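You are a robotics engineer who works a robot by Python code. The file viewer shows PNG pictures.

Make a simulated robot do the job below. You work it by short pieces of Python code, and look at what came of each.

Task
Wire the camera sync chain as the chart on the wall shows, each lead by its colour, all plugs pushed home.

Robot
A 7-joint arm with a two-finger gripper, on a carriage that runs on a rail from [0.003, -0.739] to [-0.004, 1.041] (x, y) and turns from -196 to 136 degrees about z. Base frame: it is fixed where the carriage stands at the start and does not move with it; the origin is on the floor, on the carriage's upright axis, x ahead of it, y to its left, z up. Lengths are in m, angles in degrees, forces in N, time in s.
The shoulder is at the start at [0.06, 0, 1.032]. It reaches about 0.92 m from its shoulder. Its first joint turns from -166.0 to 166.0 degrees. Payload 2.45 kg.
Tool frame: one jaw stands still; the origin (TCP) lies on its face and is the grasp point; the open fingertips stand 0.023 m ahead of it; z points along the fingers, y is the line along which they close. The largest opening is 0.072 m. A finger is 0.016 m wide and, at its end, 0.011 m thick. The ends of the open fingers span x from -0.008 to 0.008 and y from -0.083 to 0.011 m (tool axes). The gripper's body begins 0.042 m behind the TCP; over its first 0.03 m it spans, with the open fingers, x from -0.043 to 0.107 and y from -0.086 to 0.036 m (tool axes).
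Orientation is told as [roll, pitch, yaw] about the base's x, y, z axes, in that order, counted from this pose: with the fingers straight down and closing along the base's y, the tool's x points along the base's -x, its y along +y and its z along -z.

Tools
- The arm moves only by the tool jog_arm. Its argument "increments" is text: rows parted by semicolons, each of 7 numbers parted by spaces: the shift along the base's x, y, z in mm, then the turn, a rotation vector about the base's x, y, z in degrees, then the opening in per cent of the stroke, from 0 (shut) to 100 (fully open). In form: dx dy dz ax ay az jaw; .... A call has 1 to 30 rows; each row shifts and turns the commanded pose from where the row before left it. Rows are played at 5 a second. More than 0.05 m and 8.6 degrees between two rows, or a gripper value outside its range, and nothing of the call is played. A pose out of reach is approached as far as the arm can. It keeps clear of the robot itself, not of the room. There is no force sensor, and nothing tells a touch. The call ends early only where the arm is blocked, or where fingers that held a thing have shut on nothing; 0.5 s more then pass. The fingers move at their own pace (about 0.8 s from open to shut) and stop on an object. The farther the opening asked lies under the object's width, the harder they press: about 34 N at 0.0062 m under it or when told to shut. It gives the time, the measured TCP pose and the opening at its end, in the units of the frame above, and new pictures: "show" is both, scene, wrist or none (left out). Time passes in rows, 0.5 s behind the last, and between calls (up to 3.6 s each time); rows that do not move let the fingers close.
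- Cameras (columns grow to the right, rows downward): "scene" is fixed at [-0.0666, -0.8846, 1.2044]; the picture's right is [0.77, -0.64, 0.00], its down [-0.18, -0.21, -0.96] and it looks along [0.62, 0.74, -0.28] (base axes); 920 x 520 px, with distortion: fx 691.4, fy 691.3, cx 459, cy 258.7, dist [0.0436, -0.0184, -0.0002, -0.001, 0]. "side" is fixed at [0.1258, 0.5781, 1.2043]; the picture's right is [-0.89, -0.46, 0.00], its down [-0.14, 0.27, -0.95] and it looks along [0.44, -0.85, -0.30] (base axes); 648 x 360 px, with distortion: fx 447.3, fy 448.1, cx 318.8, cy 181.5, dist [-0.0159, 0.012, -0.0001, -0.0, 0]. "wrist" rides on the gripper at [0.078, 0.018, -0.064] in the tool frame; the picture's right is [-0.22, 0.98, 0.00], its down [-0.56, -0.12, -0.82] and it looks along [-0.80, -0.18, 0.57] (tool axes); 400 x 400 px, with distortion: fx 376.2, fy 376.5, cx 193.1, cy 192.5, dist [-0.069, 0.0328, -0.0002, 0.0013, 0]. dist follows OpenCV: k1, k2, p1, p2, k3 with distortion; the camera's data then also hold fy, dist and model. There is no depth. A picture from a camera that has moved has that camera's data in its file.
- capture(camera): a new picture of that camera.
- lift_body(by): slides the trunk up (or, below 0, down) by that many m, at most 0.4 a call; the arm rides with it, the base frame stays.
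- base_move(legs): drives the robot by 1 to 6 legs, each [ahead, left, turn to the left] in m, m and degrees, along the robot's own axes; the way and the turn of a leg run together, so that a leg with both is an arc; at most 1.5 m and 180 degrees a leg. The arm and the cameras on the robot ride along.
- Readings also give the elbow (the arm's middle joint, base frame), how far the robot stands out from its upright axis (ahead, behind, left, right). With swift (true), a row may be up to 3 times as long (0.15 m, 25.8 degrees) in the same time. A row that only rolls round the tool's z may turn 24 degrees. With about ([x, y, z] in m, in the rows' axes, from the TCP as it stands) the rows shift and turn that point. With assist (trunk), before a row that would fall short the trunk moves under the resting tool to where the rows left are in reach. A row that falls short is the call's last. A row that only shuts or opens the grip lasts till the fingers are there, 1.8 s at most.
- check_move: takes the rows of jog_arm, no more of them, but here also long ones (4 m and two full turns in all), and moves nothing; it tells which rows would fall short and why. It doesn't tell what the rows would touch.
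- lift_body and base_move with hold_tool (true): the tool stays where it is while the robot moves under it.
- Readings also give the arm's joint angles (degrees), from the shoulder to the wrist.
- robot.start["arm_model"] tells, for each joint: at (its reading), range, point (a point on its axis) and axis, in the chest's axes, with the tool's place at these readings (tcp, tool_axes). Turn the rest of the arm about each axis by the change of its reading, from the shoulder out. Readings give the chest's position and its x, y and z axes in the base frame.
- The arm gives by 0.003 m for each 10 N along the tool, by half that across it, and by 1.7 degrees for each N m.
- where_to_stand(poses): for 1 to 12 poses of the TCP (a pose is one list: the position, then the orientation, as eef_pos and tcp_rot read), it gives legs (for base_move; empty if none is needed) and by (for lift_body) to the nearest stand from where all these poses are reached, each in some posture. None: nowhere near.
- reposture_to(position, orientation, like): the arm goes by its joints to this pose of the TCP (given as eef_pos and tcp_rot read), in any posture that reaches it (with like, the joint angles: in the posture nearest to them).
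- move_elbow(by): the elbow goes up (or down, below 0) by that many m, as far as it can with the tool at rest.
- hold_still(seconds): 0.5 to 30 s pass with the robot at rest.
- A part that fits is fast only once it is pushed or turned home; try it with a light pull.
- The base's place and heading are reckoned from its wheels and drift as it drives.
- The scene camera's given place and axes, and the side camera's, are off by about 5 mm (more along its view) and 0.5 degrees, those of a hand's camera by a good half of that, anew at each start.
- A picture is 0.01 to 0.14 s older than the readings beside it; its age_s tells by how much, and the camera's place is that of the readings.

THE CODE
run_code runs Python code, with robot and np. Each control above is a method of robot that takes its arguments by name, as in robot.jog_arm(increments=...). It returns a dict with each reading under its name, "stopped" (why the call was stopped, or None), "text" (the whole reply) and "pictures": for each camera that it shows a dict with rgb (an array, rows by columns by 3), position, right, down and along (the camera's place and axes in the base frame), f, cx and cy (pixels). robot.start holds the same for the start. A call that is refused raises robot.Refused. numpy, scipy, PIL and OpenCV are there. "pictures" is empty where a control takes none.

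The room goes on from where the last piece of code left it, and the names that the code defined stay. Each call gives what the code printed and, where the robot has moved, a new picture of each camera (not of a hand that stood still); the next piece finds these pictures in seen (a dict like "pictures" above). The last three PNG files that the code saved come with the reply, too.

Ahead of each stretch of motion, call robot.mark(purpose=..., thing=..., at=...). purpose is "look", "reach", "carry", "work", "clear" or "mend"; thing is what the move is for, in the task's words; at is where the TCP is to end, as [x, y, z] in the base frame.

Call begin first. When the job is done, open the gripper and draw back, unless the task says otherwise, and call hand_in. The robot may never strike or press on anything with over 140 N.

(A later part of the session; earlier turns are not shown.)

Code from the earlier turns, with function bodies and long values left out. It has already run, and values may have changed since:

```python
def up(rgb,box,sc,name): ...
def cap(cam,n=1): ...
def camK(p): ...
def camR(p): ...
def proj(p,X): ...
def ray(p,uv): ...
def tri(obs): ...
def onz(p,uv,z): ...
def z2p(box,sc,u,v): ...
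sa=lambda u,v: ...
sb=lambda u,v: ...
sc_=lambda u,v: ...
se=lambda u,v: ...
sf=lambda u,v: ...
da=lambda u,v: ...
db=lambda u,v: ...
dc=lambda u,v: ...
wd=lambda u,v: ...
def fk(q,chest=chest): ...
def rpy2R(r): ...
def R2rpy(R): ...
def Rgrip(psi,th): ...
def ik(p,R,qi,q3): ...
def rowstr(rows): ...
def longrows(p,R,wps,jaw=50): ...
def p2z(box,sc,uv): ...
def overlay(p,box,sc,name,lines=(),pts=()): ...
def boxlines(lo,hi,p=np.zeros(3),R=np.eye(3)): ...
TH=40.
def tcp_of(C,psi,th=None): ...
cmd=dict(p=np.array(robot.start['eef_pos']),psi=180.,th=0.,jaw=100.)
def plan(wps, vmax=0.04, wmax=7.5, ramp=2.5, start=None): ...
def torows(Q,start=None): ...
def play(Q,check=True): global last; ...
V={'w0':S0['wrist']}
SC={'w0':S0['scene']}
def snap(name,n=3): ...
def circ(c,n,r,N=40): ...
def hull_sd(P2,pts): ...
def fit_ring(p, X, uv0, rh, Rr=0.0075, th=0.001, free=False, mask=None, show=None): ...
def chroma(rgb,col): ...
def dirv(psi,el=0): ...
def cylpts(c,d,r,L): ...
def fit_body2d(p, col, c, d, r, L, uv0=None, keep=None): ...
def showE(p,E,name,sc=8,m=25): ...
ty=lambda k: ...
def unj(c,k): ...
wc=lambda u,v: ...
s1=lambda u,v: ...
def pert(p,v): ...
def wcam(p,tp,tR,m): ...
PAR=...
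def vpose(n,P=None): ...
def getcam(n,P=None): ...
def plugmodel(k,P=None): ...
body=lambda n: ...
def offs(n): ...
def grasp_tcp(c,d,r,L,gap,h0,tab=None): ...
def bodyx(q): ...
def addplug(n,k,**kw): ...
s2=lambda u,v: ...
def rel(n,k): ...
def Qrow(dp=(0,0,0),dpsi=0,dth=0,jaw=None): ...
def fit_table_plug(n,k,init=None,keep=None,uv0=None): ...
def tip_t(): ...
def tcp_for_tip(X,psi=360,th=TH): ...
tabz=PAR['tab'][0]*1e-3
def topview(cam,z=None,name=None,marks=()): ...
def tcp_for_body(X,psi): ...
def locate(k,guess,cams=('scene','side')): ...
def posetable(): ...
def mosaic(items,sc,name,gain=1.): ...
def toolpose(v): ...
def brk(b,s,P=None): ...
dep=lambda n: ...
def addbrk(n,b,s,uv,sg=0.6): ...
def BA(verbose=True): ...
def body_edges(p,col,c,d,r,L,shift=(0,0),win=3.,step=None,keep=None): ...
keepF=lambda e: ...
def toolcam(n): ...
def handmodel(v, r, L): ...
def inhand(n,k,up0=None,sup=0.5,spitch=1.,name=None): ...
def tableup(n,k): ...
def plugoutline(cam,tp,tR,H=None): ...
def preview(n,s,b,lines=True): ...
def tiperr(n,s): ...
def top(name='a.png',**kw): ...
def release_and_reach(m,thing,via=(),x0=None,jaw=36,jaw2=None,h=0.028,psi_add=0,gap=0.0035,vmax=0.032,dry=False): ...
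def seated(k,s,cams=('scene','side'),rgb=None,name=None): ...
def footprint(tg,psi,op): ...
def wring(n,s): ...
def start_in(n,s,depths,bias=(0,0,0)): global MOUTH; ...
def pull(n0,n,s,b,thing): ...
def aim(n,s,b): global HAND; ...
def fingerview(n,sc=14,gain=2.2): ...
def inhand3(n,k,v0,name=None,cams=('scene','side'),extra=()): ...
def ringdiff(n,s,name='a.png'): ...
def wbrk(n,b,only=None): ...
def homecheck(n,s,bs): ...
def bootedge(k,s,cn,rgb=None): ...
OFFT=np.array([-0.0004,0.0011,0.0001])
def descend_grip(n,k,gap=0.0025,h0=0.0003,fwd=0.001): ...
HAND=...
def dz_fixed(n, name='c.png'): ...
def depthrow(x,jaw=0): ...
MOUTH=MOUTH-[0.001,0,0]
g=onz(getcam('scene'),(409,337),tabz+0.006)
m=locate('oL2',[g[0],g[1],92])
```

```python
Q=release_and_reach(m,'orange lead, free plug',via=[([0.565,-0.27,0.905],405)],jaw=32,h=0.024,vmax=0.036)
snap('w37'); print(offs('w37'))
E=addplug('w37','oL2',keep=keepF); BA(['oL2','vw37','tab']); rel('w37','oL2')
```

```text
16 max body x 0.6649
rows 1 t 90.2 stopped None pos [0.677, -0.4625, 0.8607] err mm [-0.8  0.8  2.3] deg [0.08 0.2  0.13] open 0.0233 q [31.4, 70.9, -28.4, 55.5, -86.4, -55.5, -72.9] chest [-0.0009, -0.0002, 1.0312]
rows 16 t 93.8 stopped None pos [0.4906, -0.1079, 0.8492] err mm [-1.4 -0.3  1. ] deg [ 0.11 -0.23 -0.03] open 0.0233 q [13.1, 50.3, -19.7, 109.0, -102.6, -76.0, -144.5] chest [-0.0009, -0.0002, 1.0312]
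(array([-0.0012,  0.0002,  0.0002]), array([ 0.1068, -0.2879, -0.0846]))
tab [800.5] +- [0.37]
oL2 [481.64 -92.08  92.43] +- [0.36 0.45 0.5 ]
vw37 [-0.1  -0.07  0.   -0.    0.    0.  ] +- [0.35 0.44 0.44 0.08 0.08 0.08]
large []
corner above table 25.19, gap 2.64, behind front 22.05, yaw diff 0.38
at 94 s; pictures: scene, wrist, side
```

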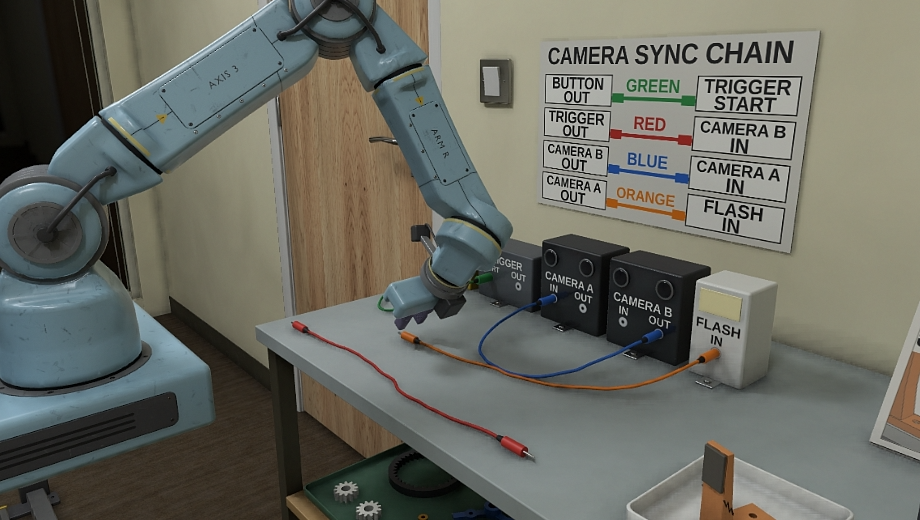

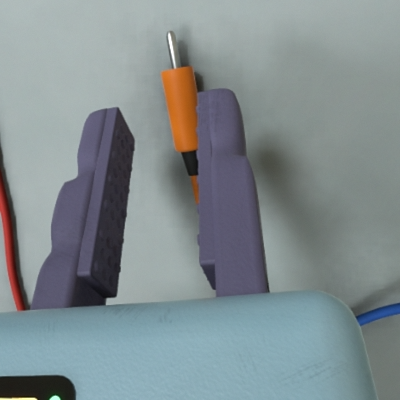

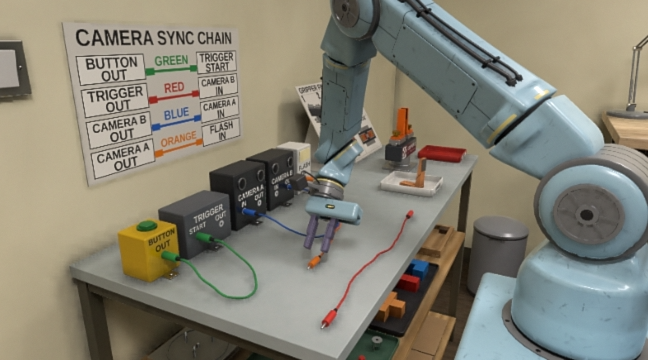

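```python
descend_grip('w37','oL2',fwd=0.0015); snap('w38'); tu=tableup('w38','oL2'); print(tu)
inhand('w38','oL2',tu,sup=5); HAND=inhand('w38','oL2',min(5.8,(tu+5.7)/2)-0.4,sup=.1)
assert 0.0095<last['opening']<0.012
tg=tcp_for_tip(PAR['AO']*1e-3+[-0.0035,0,0])-OFFT
Q=plan([(cmd['p']+[0.004,-0.006,0.03],cmd['psi']-3,TH,0),([0.565,-0.185,0.905],405,TH,0),(tg+[-0.022,0.002,0.016],364,TH,0),(tg,360,TH,0)],vmax=0.022,wmax=7.5,ramp=3)
print(len(Q),max((q[:3]+Rgrip(q[3],q[4])@tip_t())[0] for q in Q[:-3]),max(bodyx(q)[0] for q in Q))
robot.mark(purpose='carry',thing='orange plug to CAMERA A OUT',at=[float(v) for v in tg])
def bootview(n,name='c.png',dz=0):
    tp,tR=vpose(n); c=dict(getcam('scene'),rgb=SC[n]['rgb']); C,d=tp+tR@HAND['c'],tR@HAND['d']; B=C-d*HAND['L']/2+[0,0,dz*1e-3]; u,v=proj(c,B)[0].astype(int); P=circ(B,d,.004)
    overlay(dict(c,rgb=np.clip(c['rgb']*2.,0,255).astype(np.uint8)),(u-14,v-18,u+32,v+12),24,name,plugoutline(c,tp+[0,0,dz*1e-3],tR)+[np.r_[P,P[:1]]])
if play(Q):
    snap('w39'); print(offs('w39')); aim('w39','AO','A'); bootview('w39')
```

```text
rows 7 t 95.7 stopped None pos [0.4895, -0.102, 0.8226] err mm [-1.8  0.1 -0.8] deg [ 0.11 -0.15 -0.06] open 0.0104 q [13.1, 53.3, -18.8, 108.8, -101.4, -73.7, -147.6] chest [-0.0009, -0.0002, 1.0312]
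6.508984951430596
w38 in hand [ 0.97  5.11  6.06 -0.04 -0.02] +- [0.07 0.09 0.36 0.25 0.82] n 40 rms 0.37
w38 in hand [ 0.94  5.24  5.45 -0.01 -0.41] +- [0.07 0.05 0.11 0.26 0.83] n 40 rms 0.40
18 0.6739472287927896 0.6515087698489889
rows 18 t 99.7 stopped None pos [0.6601, -0.2433, 0.857] err mm [-1.6 -0.5 -0.9] deg [-0.08  0.1  -0.16] open 0.0104 q [12.2, 53.5, -21.6, 97.4, -62.4, -36.0, -110.1] chest [-0.0009, -0.0002, 1.0306]
(array([-0.0006, -0.    ,  0.0003]), array([-0.1243,  0.0818, -0.1266]))
w39 in hand [ 0.91  5.12  5.63  0.53 -0.21] +- [0.08 0.08 0.27 0.31 0.9 ] n 33 rms 0.34
ring [163.63  25.41   0.95] shift [1.01 1.01] score 0.13
large []
bracket A 1 [ 98.77 111.79] [-0.02 -0.1 ]
AO [ 703.1  -236.44  840.5 ] +- [0.22 0.19 0.43]
vw39 [ 0.25  0.19  0.09  0.   -0.    0.  ] +- [0.21 0.21 0.45 0.08 0.08 0.08]
large []
tip - socket mm [-3.46 -0.87  0.51] dir [ 0.41 -0.29]
at 100 s; pictures: scene, wrist, side, a.png, b.png, c.png
```

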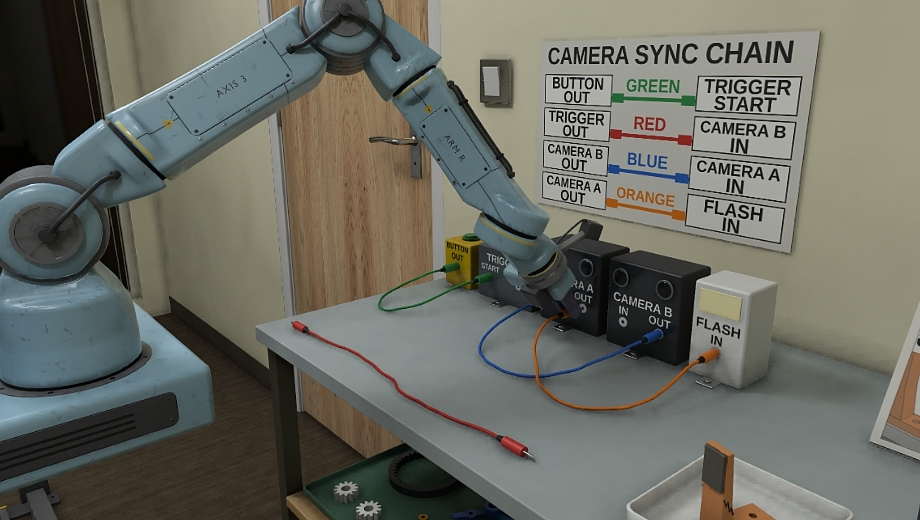

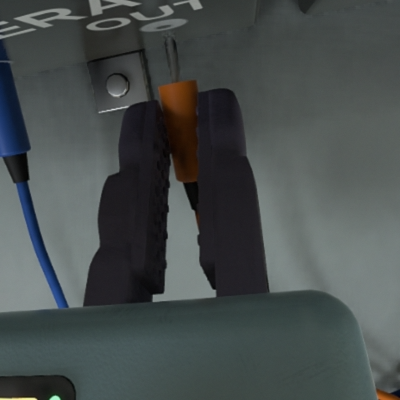

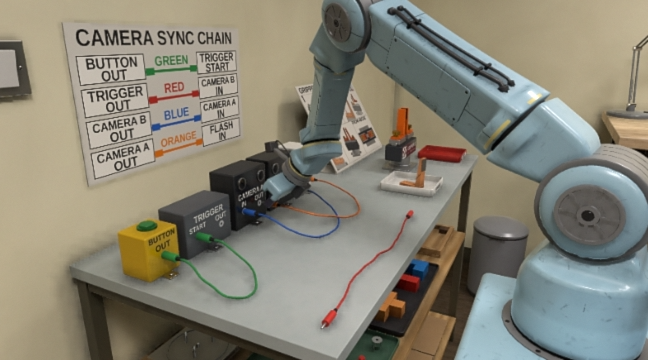

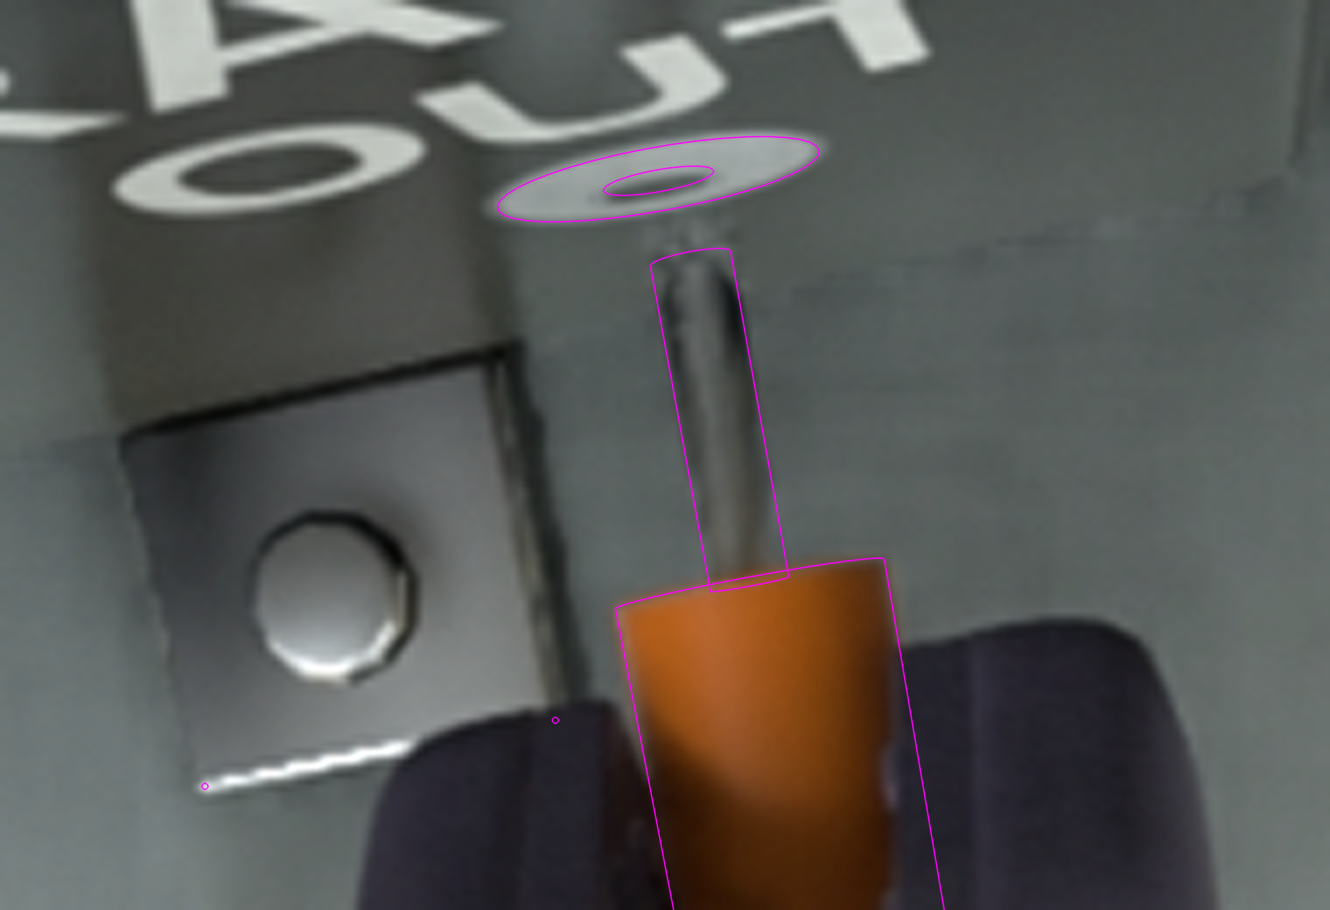

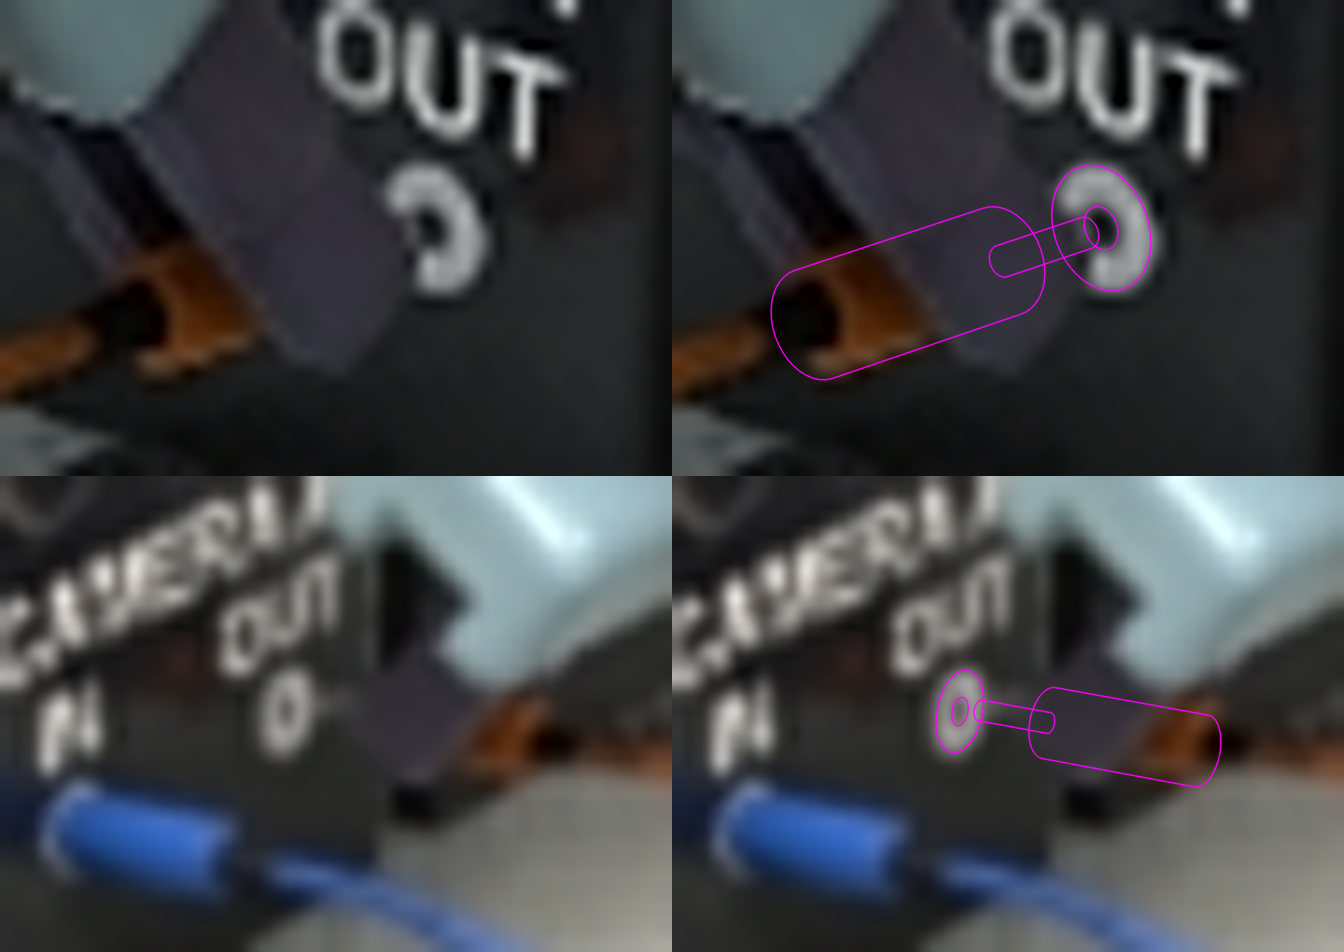

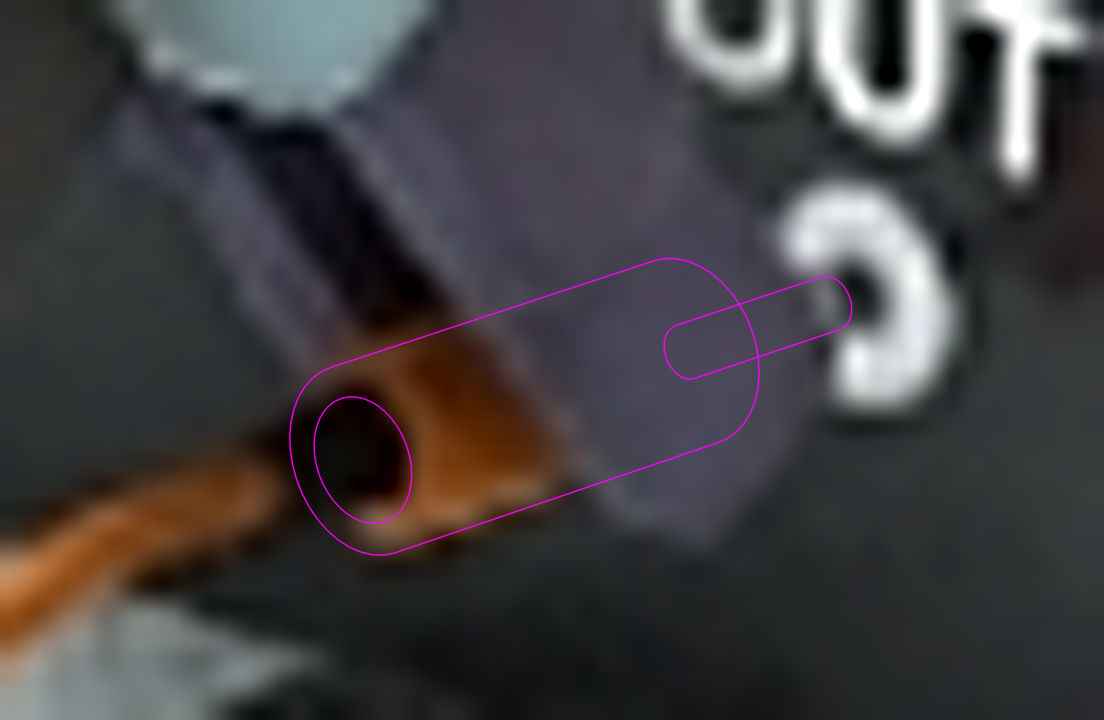

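```python
ringdiff('w39','AO')
```

```text
at 100 s; pictures: a.png
```

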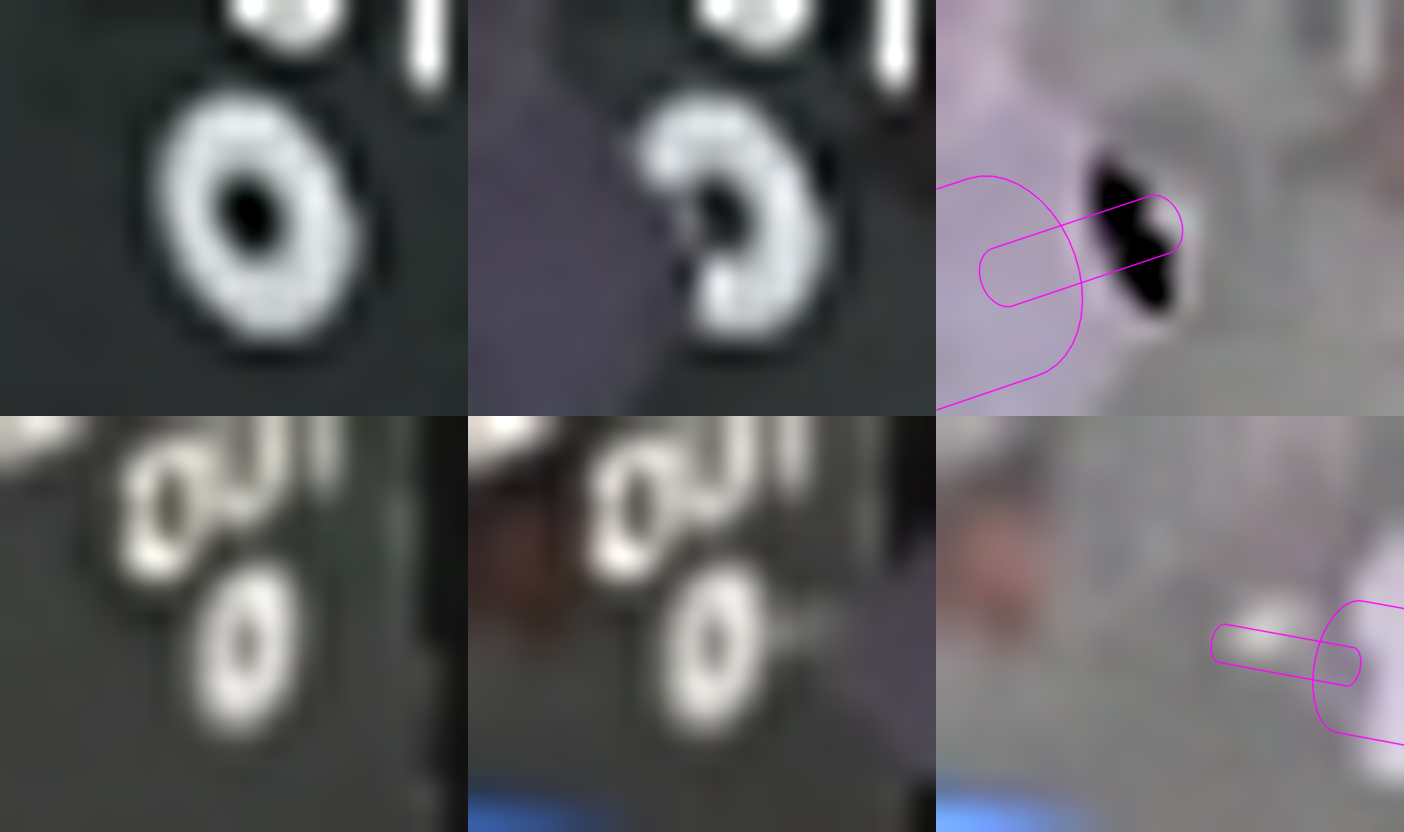

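```python
robot.mark(purpose='work',thing='push orange plug into CAMERA A OUT',at=[float(v) for v in tcp_for_tip(PAR['AO']*1e-3+[0.014,0,0])])
start_in('w39','AO',[-2.7,-1.5,0,2,4],(-0.1,-0.1,0.7)); snap('w40'); print(offs('w40'))
inhand('w40','oL2',5.6,sup=.1); homecheck('w40','AO','A')
mosaic([(V['w39']['rgb'],(130,10,230,200)),(V['w40']['rgb'],(130,10,230,200))],6,'c.png',1.6)
```

```text
err [-3.56 -0.97  1.21] 0.23
rows 5 t 100.9 stopped None pos [0.6679, -0.2419, 0.8566] err mm [-1.3 -0.2 -0.1] deg [-0.08  0.1   0.08] open 0.0104 q [12.1, 54.1, -21.4, 96.1, -63.5, -35.5, -108.8] chest [-0.001, -0.0002, 1.0306]
(array([-0.0014, -0.0003, -0.0002]), array([-0.0966,  0.048 ,  0.1399]))
w40 in hand [ 0.98  6.03  5.66 -1.08 -0.26] +- [0.09 0.15 0.12 0.96 0.97] n 19 rms 0.72
bracket A 1 [103.89 126.28] [ 1.92 -0.64]
vw40 [-0.08  0.58  0.22  0.02  0.    0.  ] +- [0.26 0.32 0.48 0.08 0.08 0.08]
large []
w40 depth [ 2.95  0.4  -0.98]
at 101 s; pictures: scene, wrist, side, c.png
```

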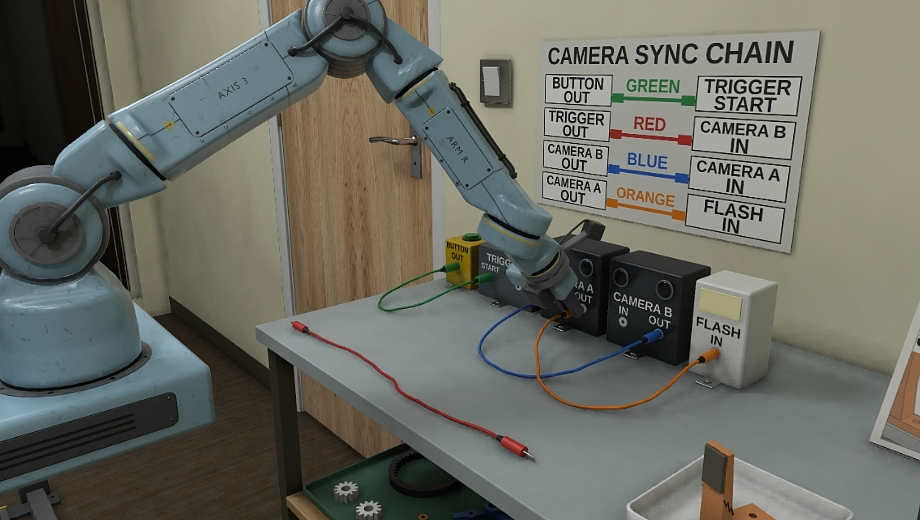

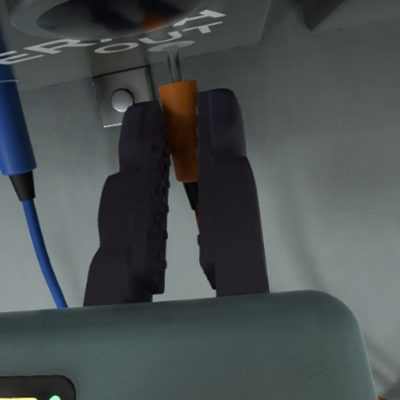

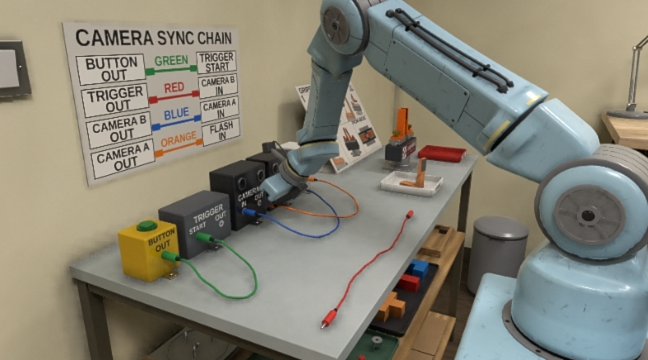

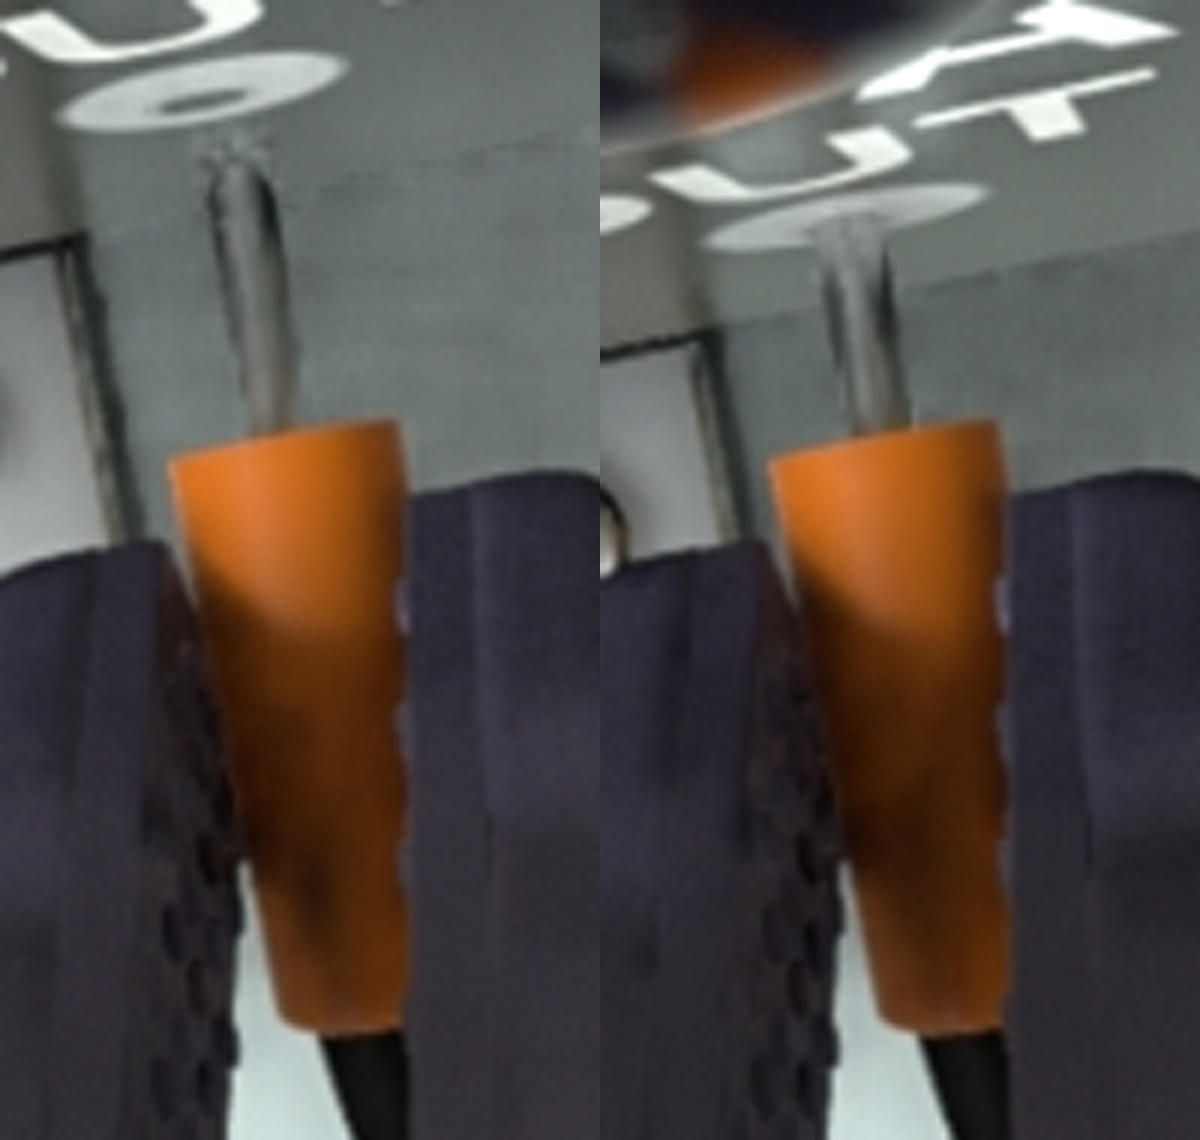

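```python
MOUTH=MOUTH+[0.0002,0,0.0002]
play([depthrow(x) for x in(7,11,15,18,20,20)],False); snap('w41'); print(offs('w41')); homecheck('w41','AO',['A','B'])
mosaic([(V['w40']['rgb'],(130,30,230,200)),(V['w41']['rgb'],(130,30,230,200))],6,'c.png',1.6)
if tiperr('w41','AO')[0][0]>0.0136: pull('w41','w42','AO',['A','B'],'orange plug in CAMERA A OUT')
top('b.png');
```

```text
rows 6 t 102.2 stopped None pos [0.6793, -0.2421, 0.8586] err mm [-6.1 -0.5  2.2] deg [0.08 0.5  0.2 ] open 0.0104 q [12.0, 55.0, -21.2, 93.3, -67.7, -34.4, -104.5] chest [-0.0008, 0.0018, 1.0317]
(array([-0.0061,  0.    ,  0.0018]), array([-0.0324,  0.5311,  0.2086]))
large []
w41 depth [14.38  0.28  0.17]
rows 2 t 102.8 stopped None pos [0.6792, -0.242, 0.8584] err mm [ 1.  -0.3  1.5] deg [-0.   -0.1   0.14] open 0.0104 q [12.0, 54.8, -21.2, 93.9, -65.9, -34.6, -106.2] chest [-0.0003, -0.0005, 1.031]
(array([0.0005, 0.0004, 0.0009]), array([-0.1432,  0.0154,  0.1501]))
large []
w42 depth [13.98  0.61  0.07]
at 103 s; pictures: scene, wrist, side, c.png, a.png, b.png
```

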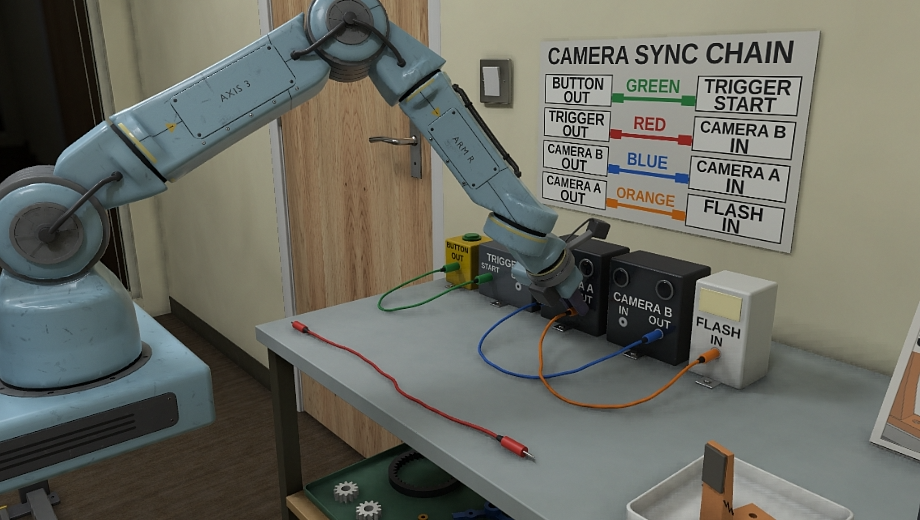

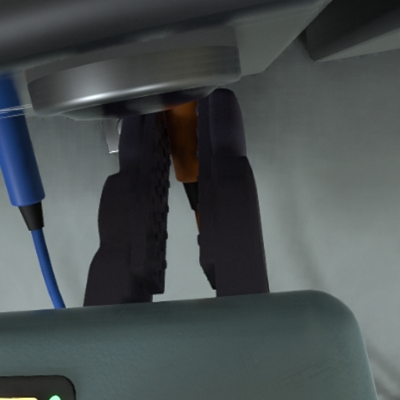

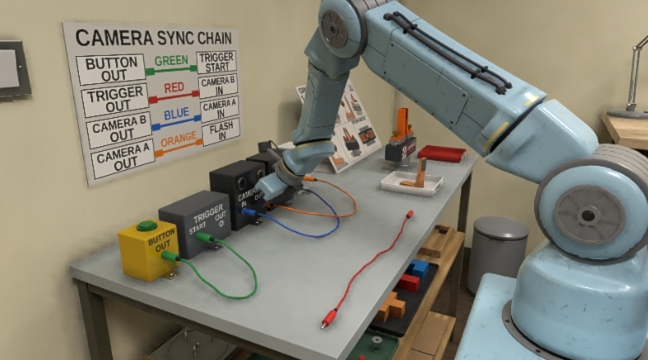

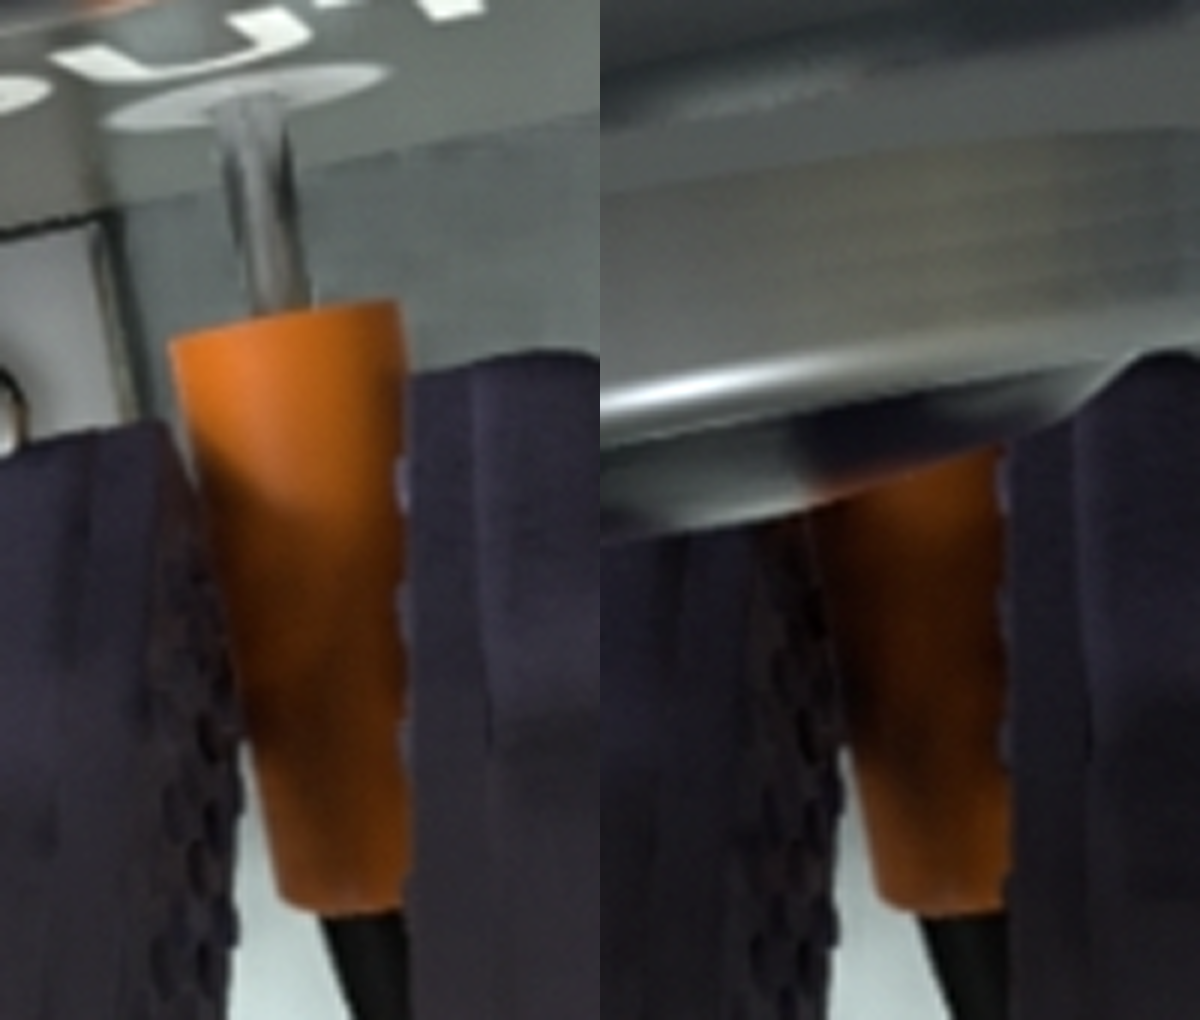

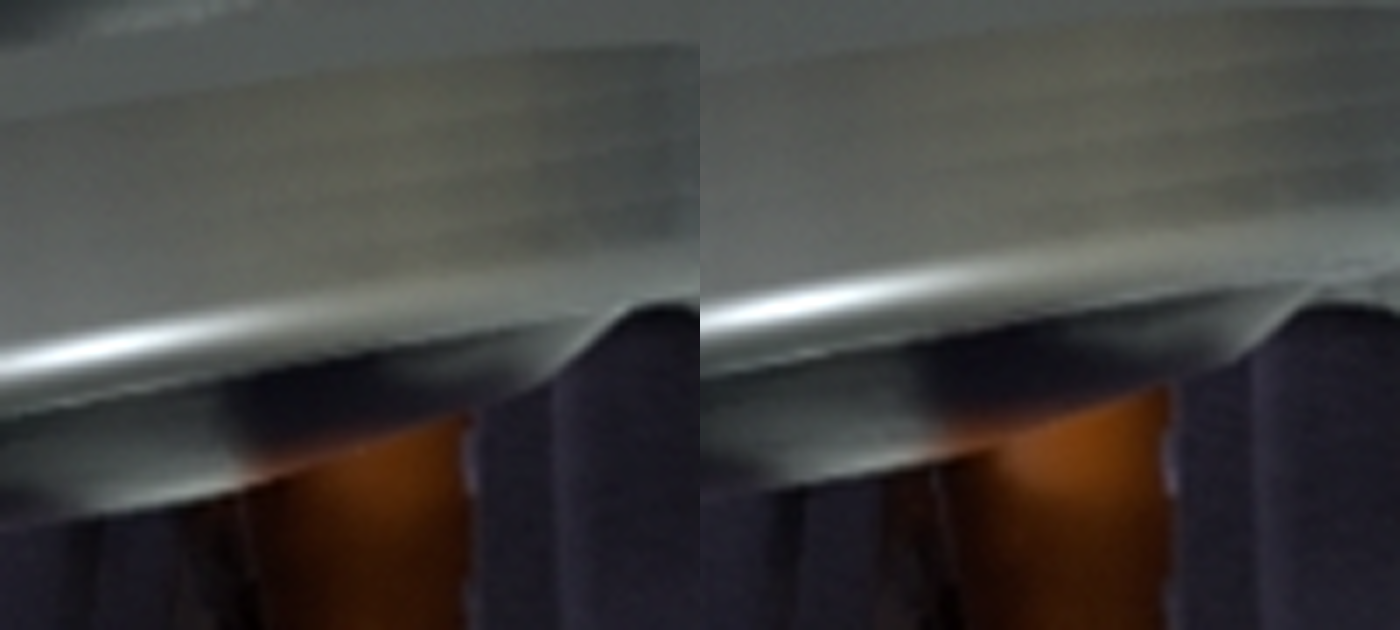

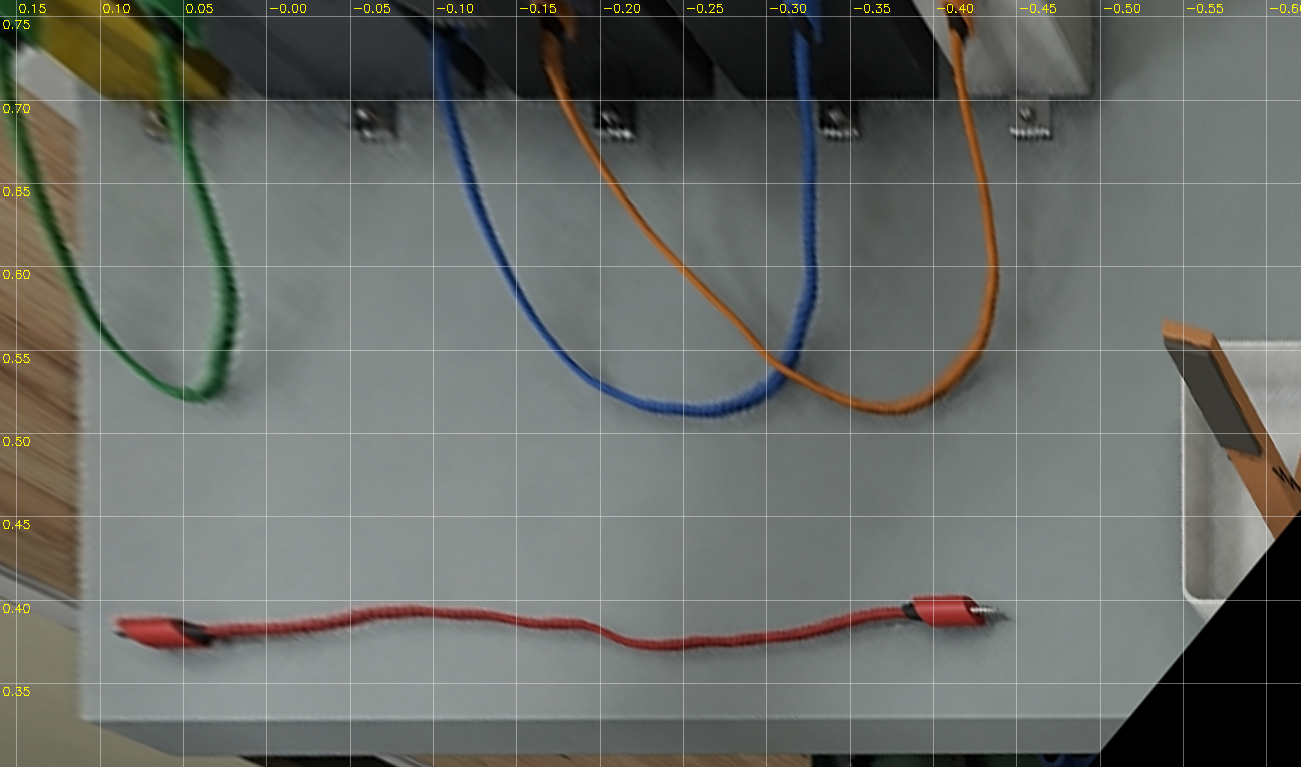

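```python
for n in('w41','w42'):
    for s_,uv in wbrk(n,'A',[1]).items(): addbrk(n,'A',s_,uv)
BA([]); print(tiperr('w41','AO'),tiperr('w42','AO'))
def trial(ws):
    p=cmd['p'];R=Rgrip(cmd['psi'],TH)
    try: print(robot.check_move(increments=rowstr(longrows(p,R,[(w[0],Rgrip(w[1],TH)) for w in ws])))['text'])
    except robot.Refused as e: print('refused',e)
trial([([0.655,-0.245,0.89],360),([0.38,-0.40,0.85],272),([0.38,-0.405,0.823],272),([0.52,-0.35,0.91],320),([0.68,-0.317,0.857],360),([0.655,-0.32,0.89],360),([0.44,-0.05,0.85],482),([0.44,-0.05,0.823],482),([0.68,-0.10,0.857],360)])
trial([([0.655,-0.245,0.89],360),([0.655,0.055,0.89],360),([0.677,0.055,0.857],360),([0.655,0.055,0.89],360),([0.385,0.045,0.85],451),([0.385,0.045,0.823],451),([0.53,-0.02,0.9],405),([0.68,-0.10,0.857],360),([0.655,-0.10,0.89],360),([0.40,-0.36,0.85],245),([0.40,-0.36,0.823],245),([0.52,-0.35,0.91],310),([0.68,-0.317,0.857],360)])
```

```text
bracket A 1 [109.47 150.64] [-0.61 -0.61]
bracket A 1 [109.44 151.65] [-0.86  0.34]
large []
(array([0.0141, 0.0001, 0.0001]), np.float64(0.4281111658410195)) (array([ 0.014 ,  0.0003, -0.    ]), np.float64(0.3631979573823505))
every row is in reach
every row is in reach
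at 103 s; pictures: scene, wrist, side
```

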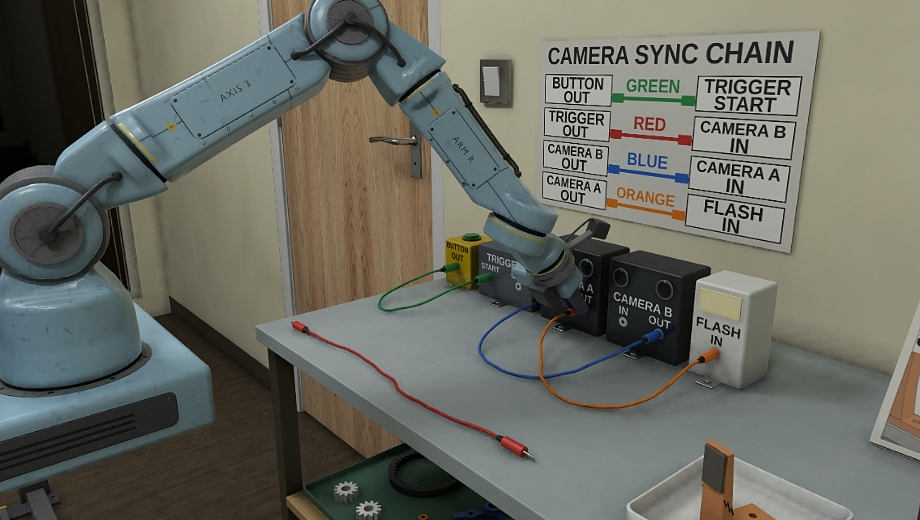

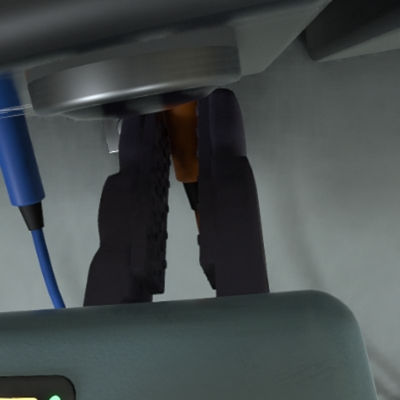

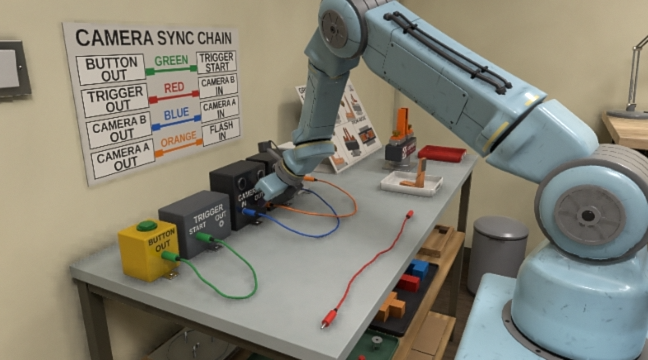

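```python
m=plugmodel('rR'); print(PAR['rR'])
Q=release_and_reach(m,'red lead, right plug',via=[([0.52,-0.32,0.905],318)],jaw=32,h=0.024,vmax=0.034,psi_add=0)
snap('w43'); print(offs('w43'),cmd['psi'])
E=addplug('w43','rR',keep=keepF); BA(['rR','vw43','tab']); rel('w43','rR')
```

```text
[ 390.3836 -412.4743  -88.5281]
15 max body x 0.6656
rows 1 t 103.4 stopped None pos [0.678, -0.2412, 0.8585] err mm [-0.2  0.5  1.6] deg [-0.   -0.1   0.14] open 0.0224 q [12.0, 54.7, -21.2, 94.1, -65.8, -34.6, -106.3] chest [-0.0007, -0.0003, 1.0312]
rows 15 t 106.9 stopped None pos [0.3795, -0.3988, 0.8472] err mm [-1.4  0.9 -0.9] deg [-0.3  -0.08 -0.11] open 0.0224 q [7.0, 56.6, -46.4, 122.3, -11.9, -14.8, -100.7] chest [-0.0006, -0.0003, 1.0311]
(array([-0.0008,  0.001 , -0.0007]), array([-0.2906, -0.0226,  0.002 ])) 271.47185674540094
tab [800.47] +- [0.37]
rR [ 390.65 -412.    -88.69] +- [0.33 0.38 0.49]
vw43 [-0.3  -0.29 -0.26 -0.    0.01 -0.  ] +- [0.33 0.37 0.44 0.08 0.08 0.08]
large []
corner above table 24.02, gap 4.51, behind front 19.55, yaw diff -0.16
at 107 s; pictures: scene, wrist, side
```

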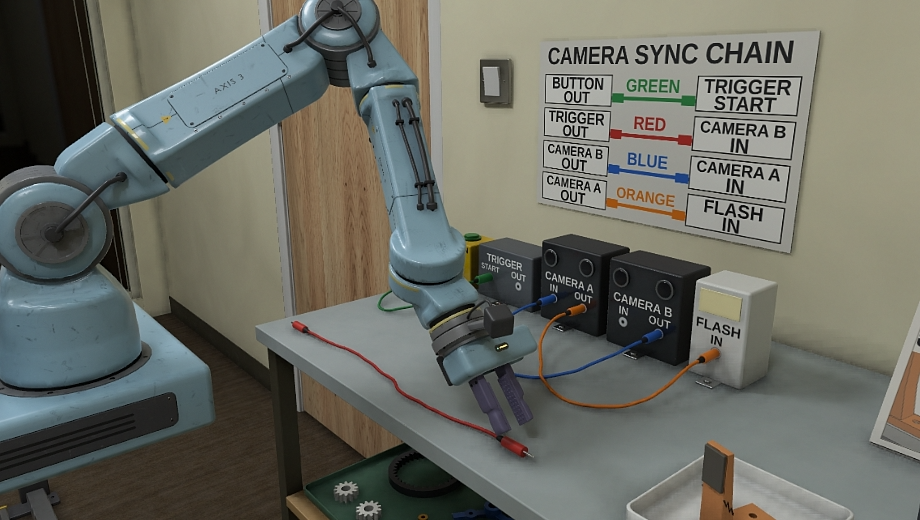

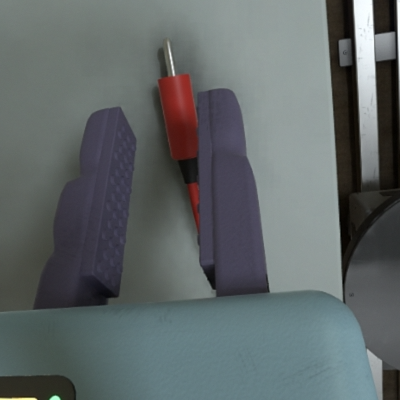

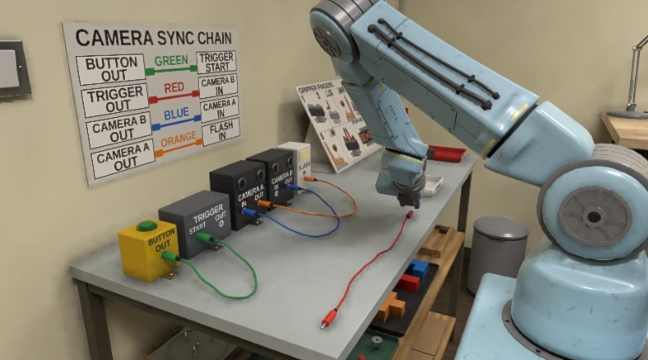

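```python
descend_grip('w43','rR',fwd=0.001); snap('w44'); tu=tableup('w44','rR'); print(tu)
Hs=inhand('w44','rR',tu,sup=5); HAND=inhand('w44','rR',min(6.0,(tu+Hs['v'][2])/2),sup=.1)
assert 0.0095<last['opening']<0.012
tg=tcp_for_tip(PAR['BI']*1e-3+[-0.004,0,0])-OFFT
Q=plan([(cmd['p']+[0.006,0.001,0.03],cmd['psi']+3,TH,0),([0.52,-0.368,0.912],318,TH,0),(tg+[-0.026,-0.003,0.024],356,TH,0),(tg,360,TH,0)],vmax=0.023,wmax=7.5,ramp=3)
print(len(Q),max((q[:3]+Rgrip(q[3],q[4])@tip_t())[0] for q in Q[:-3]),max(bodyx(q)[0] for q in Q))
robot.mark(purpose='carry',thing='red plug to CAMERA B IN',at=[float(v) for v in tg])
if play(Q):
    snap('w45'); print(offs('w45')); aim('w45','BI','B'); bootview('w45','b.png'); ringdiff('w45','BI','c.png')
```

```text
rows 7 t 108.8 stopped None pos [0.3824, -0.4041, 0.8254] err mm [-0.2 -1.1  1.6] deg [-0.3  -0.08 -0.44] open 0.0106 q [7.8, 60.1, -45.5, 120.6, -10.4, -16.0, -99.3] chest [-0.0007, -0.0003, 1.0311]
4.918824588405091
w44 in hand [-0.28  4.97  4.88 -1.45 -0.43] +- [0.08 0.1  0.4  0.39 0.96] n 31 rms 0.23
w44 in hand [-0.28  4.97  4.9  -1.45 -0.41] +- [0.07 0.05 0.1  0.38 0.91] n 31 rms 0.23
19 0.6767704266254905 0.6524469108110448
rows 19 t 112.9 stopped None pos [0.6622, -0.3167, 0.8588] err mm [-0.4  0.1  0.4] deg [-0.   0.  -0.1] open 0.0106 q [23.1, 56.1, -16.1, 88.2, -76.6, -35.7, -102.7] chest [-0.0003, 0.0009, 1.0322]
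(array([-0.0006, -0.0002,  0.0005]), array([-0.1281, -0.0697, -0.0237]))
w45 in hand [-0.28  4.9   4.87 -1.38 -0.18] +- [0.07 0.12 0.18 0.59 0.85] n 24 rms 0.36
ring [169.4   26.43   0.96] shift [ 2.75 -0.54] score 0.14
large []
bracket B -1 [299.32  77.18] [-0.3   0.05]
BI [ 703.36 -311.49  840.34] +- [0.21 0.18 0.41]
vw45 [-0.02  0.7   0.18  0.   -0.    0.01] +- [0.19 0.18 0.43 0.08 0.08 0.08]
large []
tip - socket mm [-4.2  -0.61  0.79] dir [-1.39 -0.1 ]
at 113 s; pictures: scene, wrist, side, a.png, b.png, c.png
```

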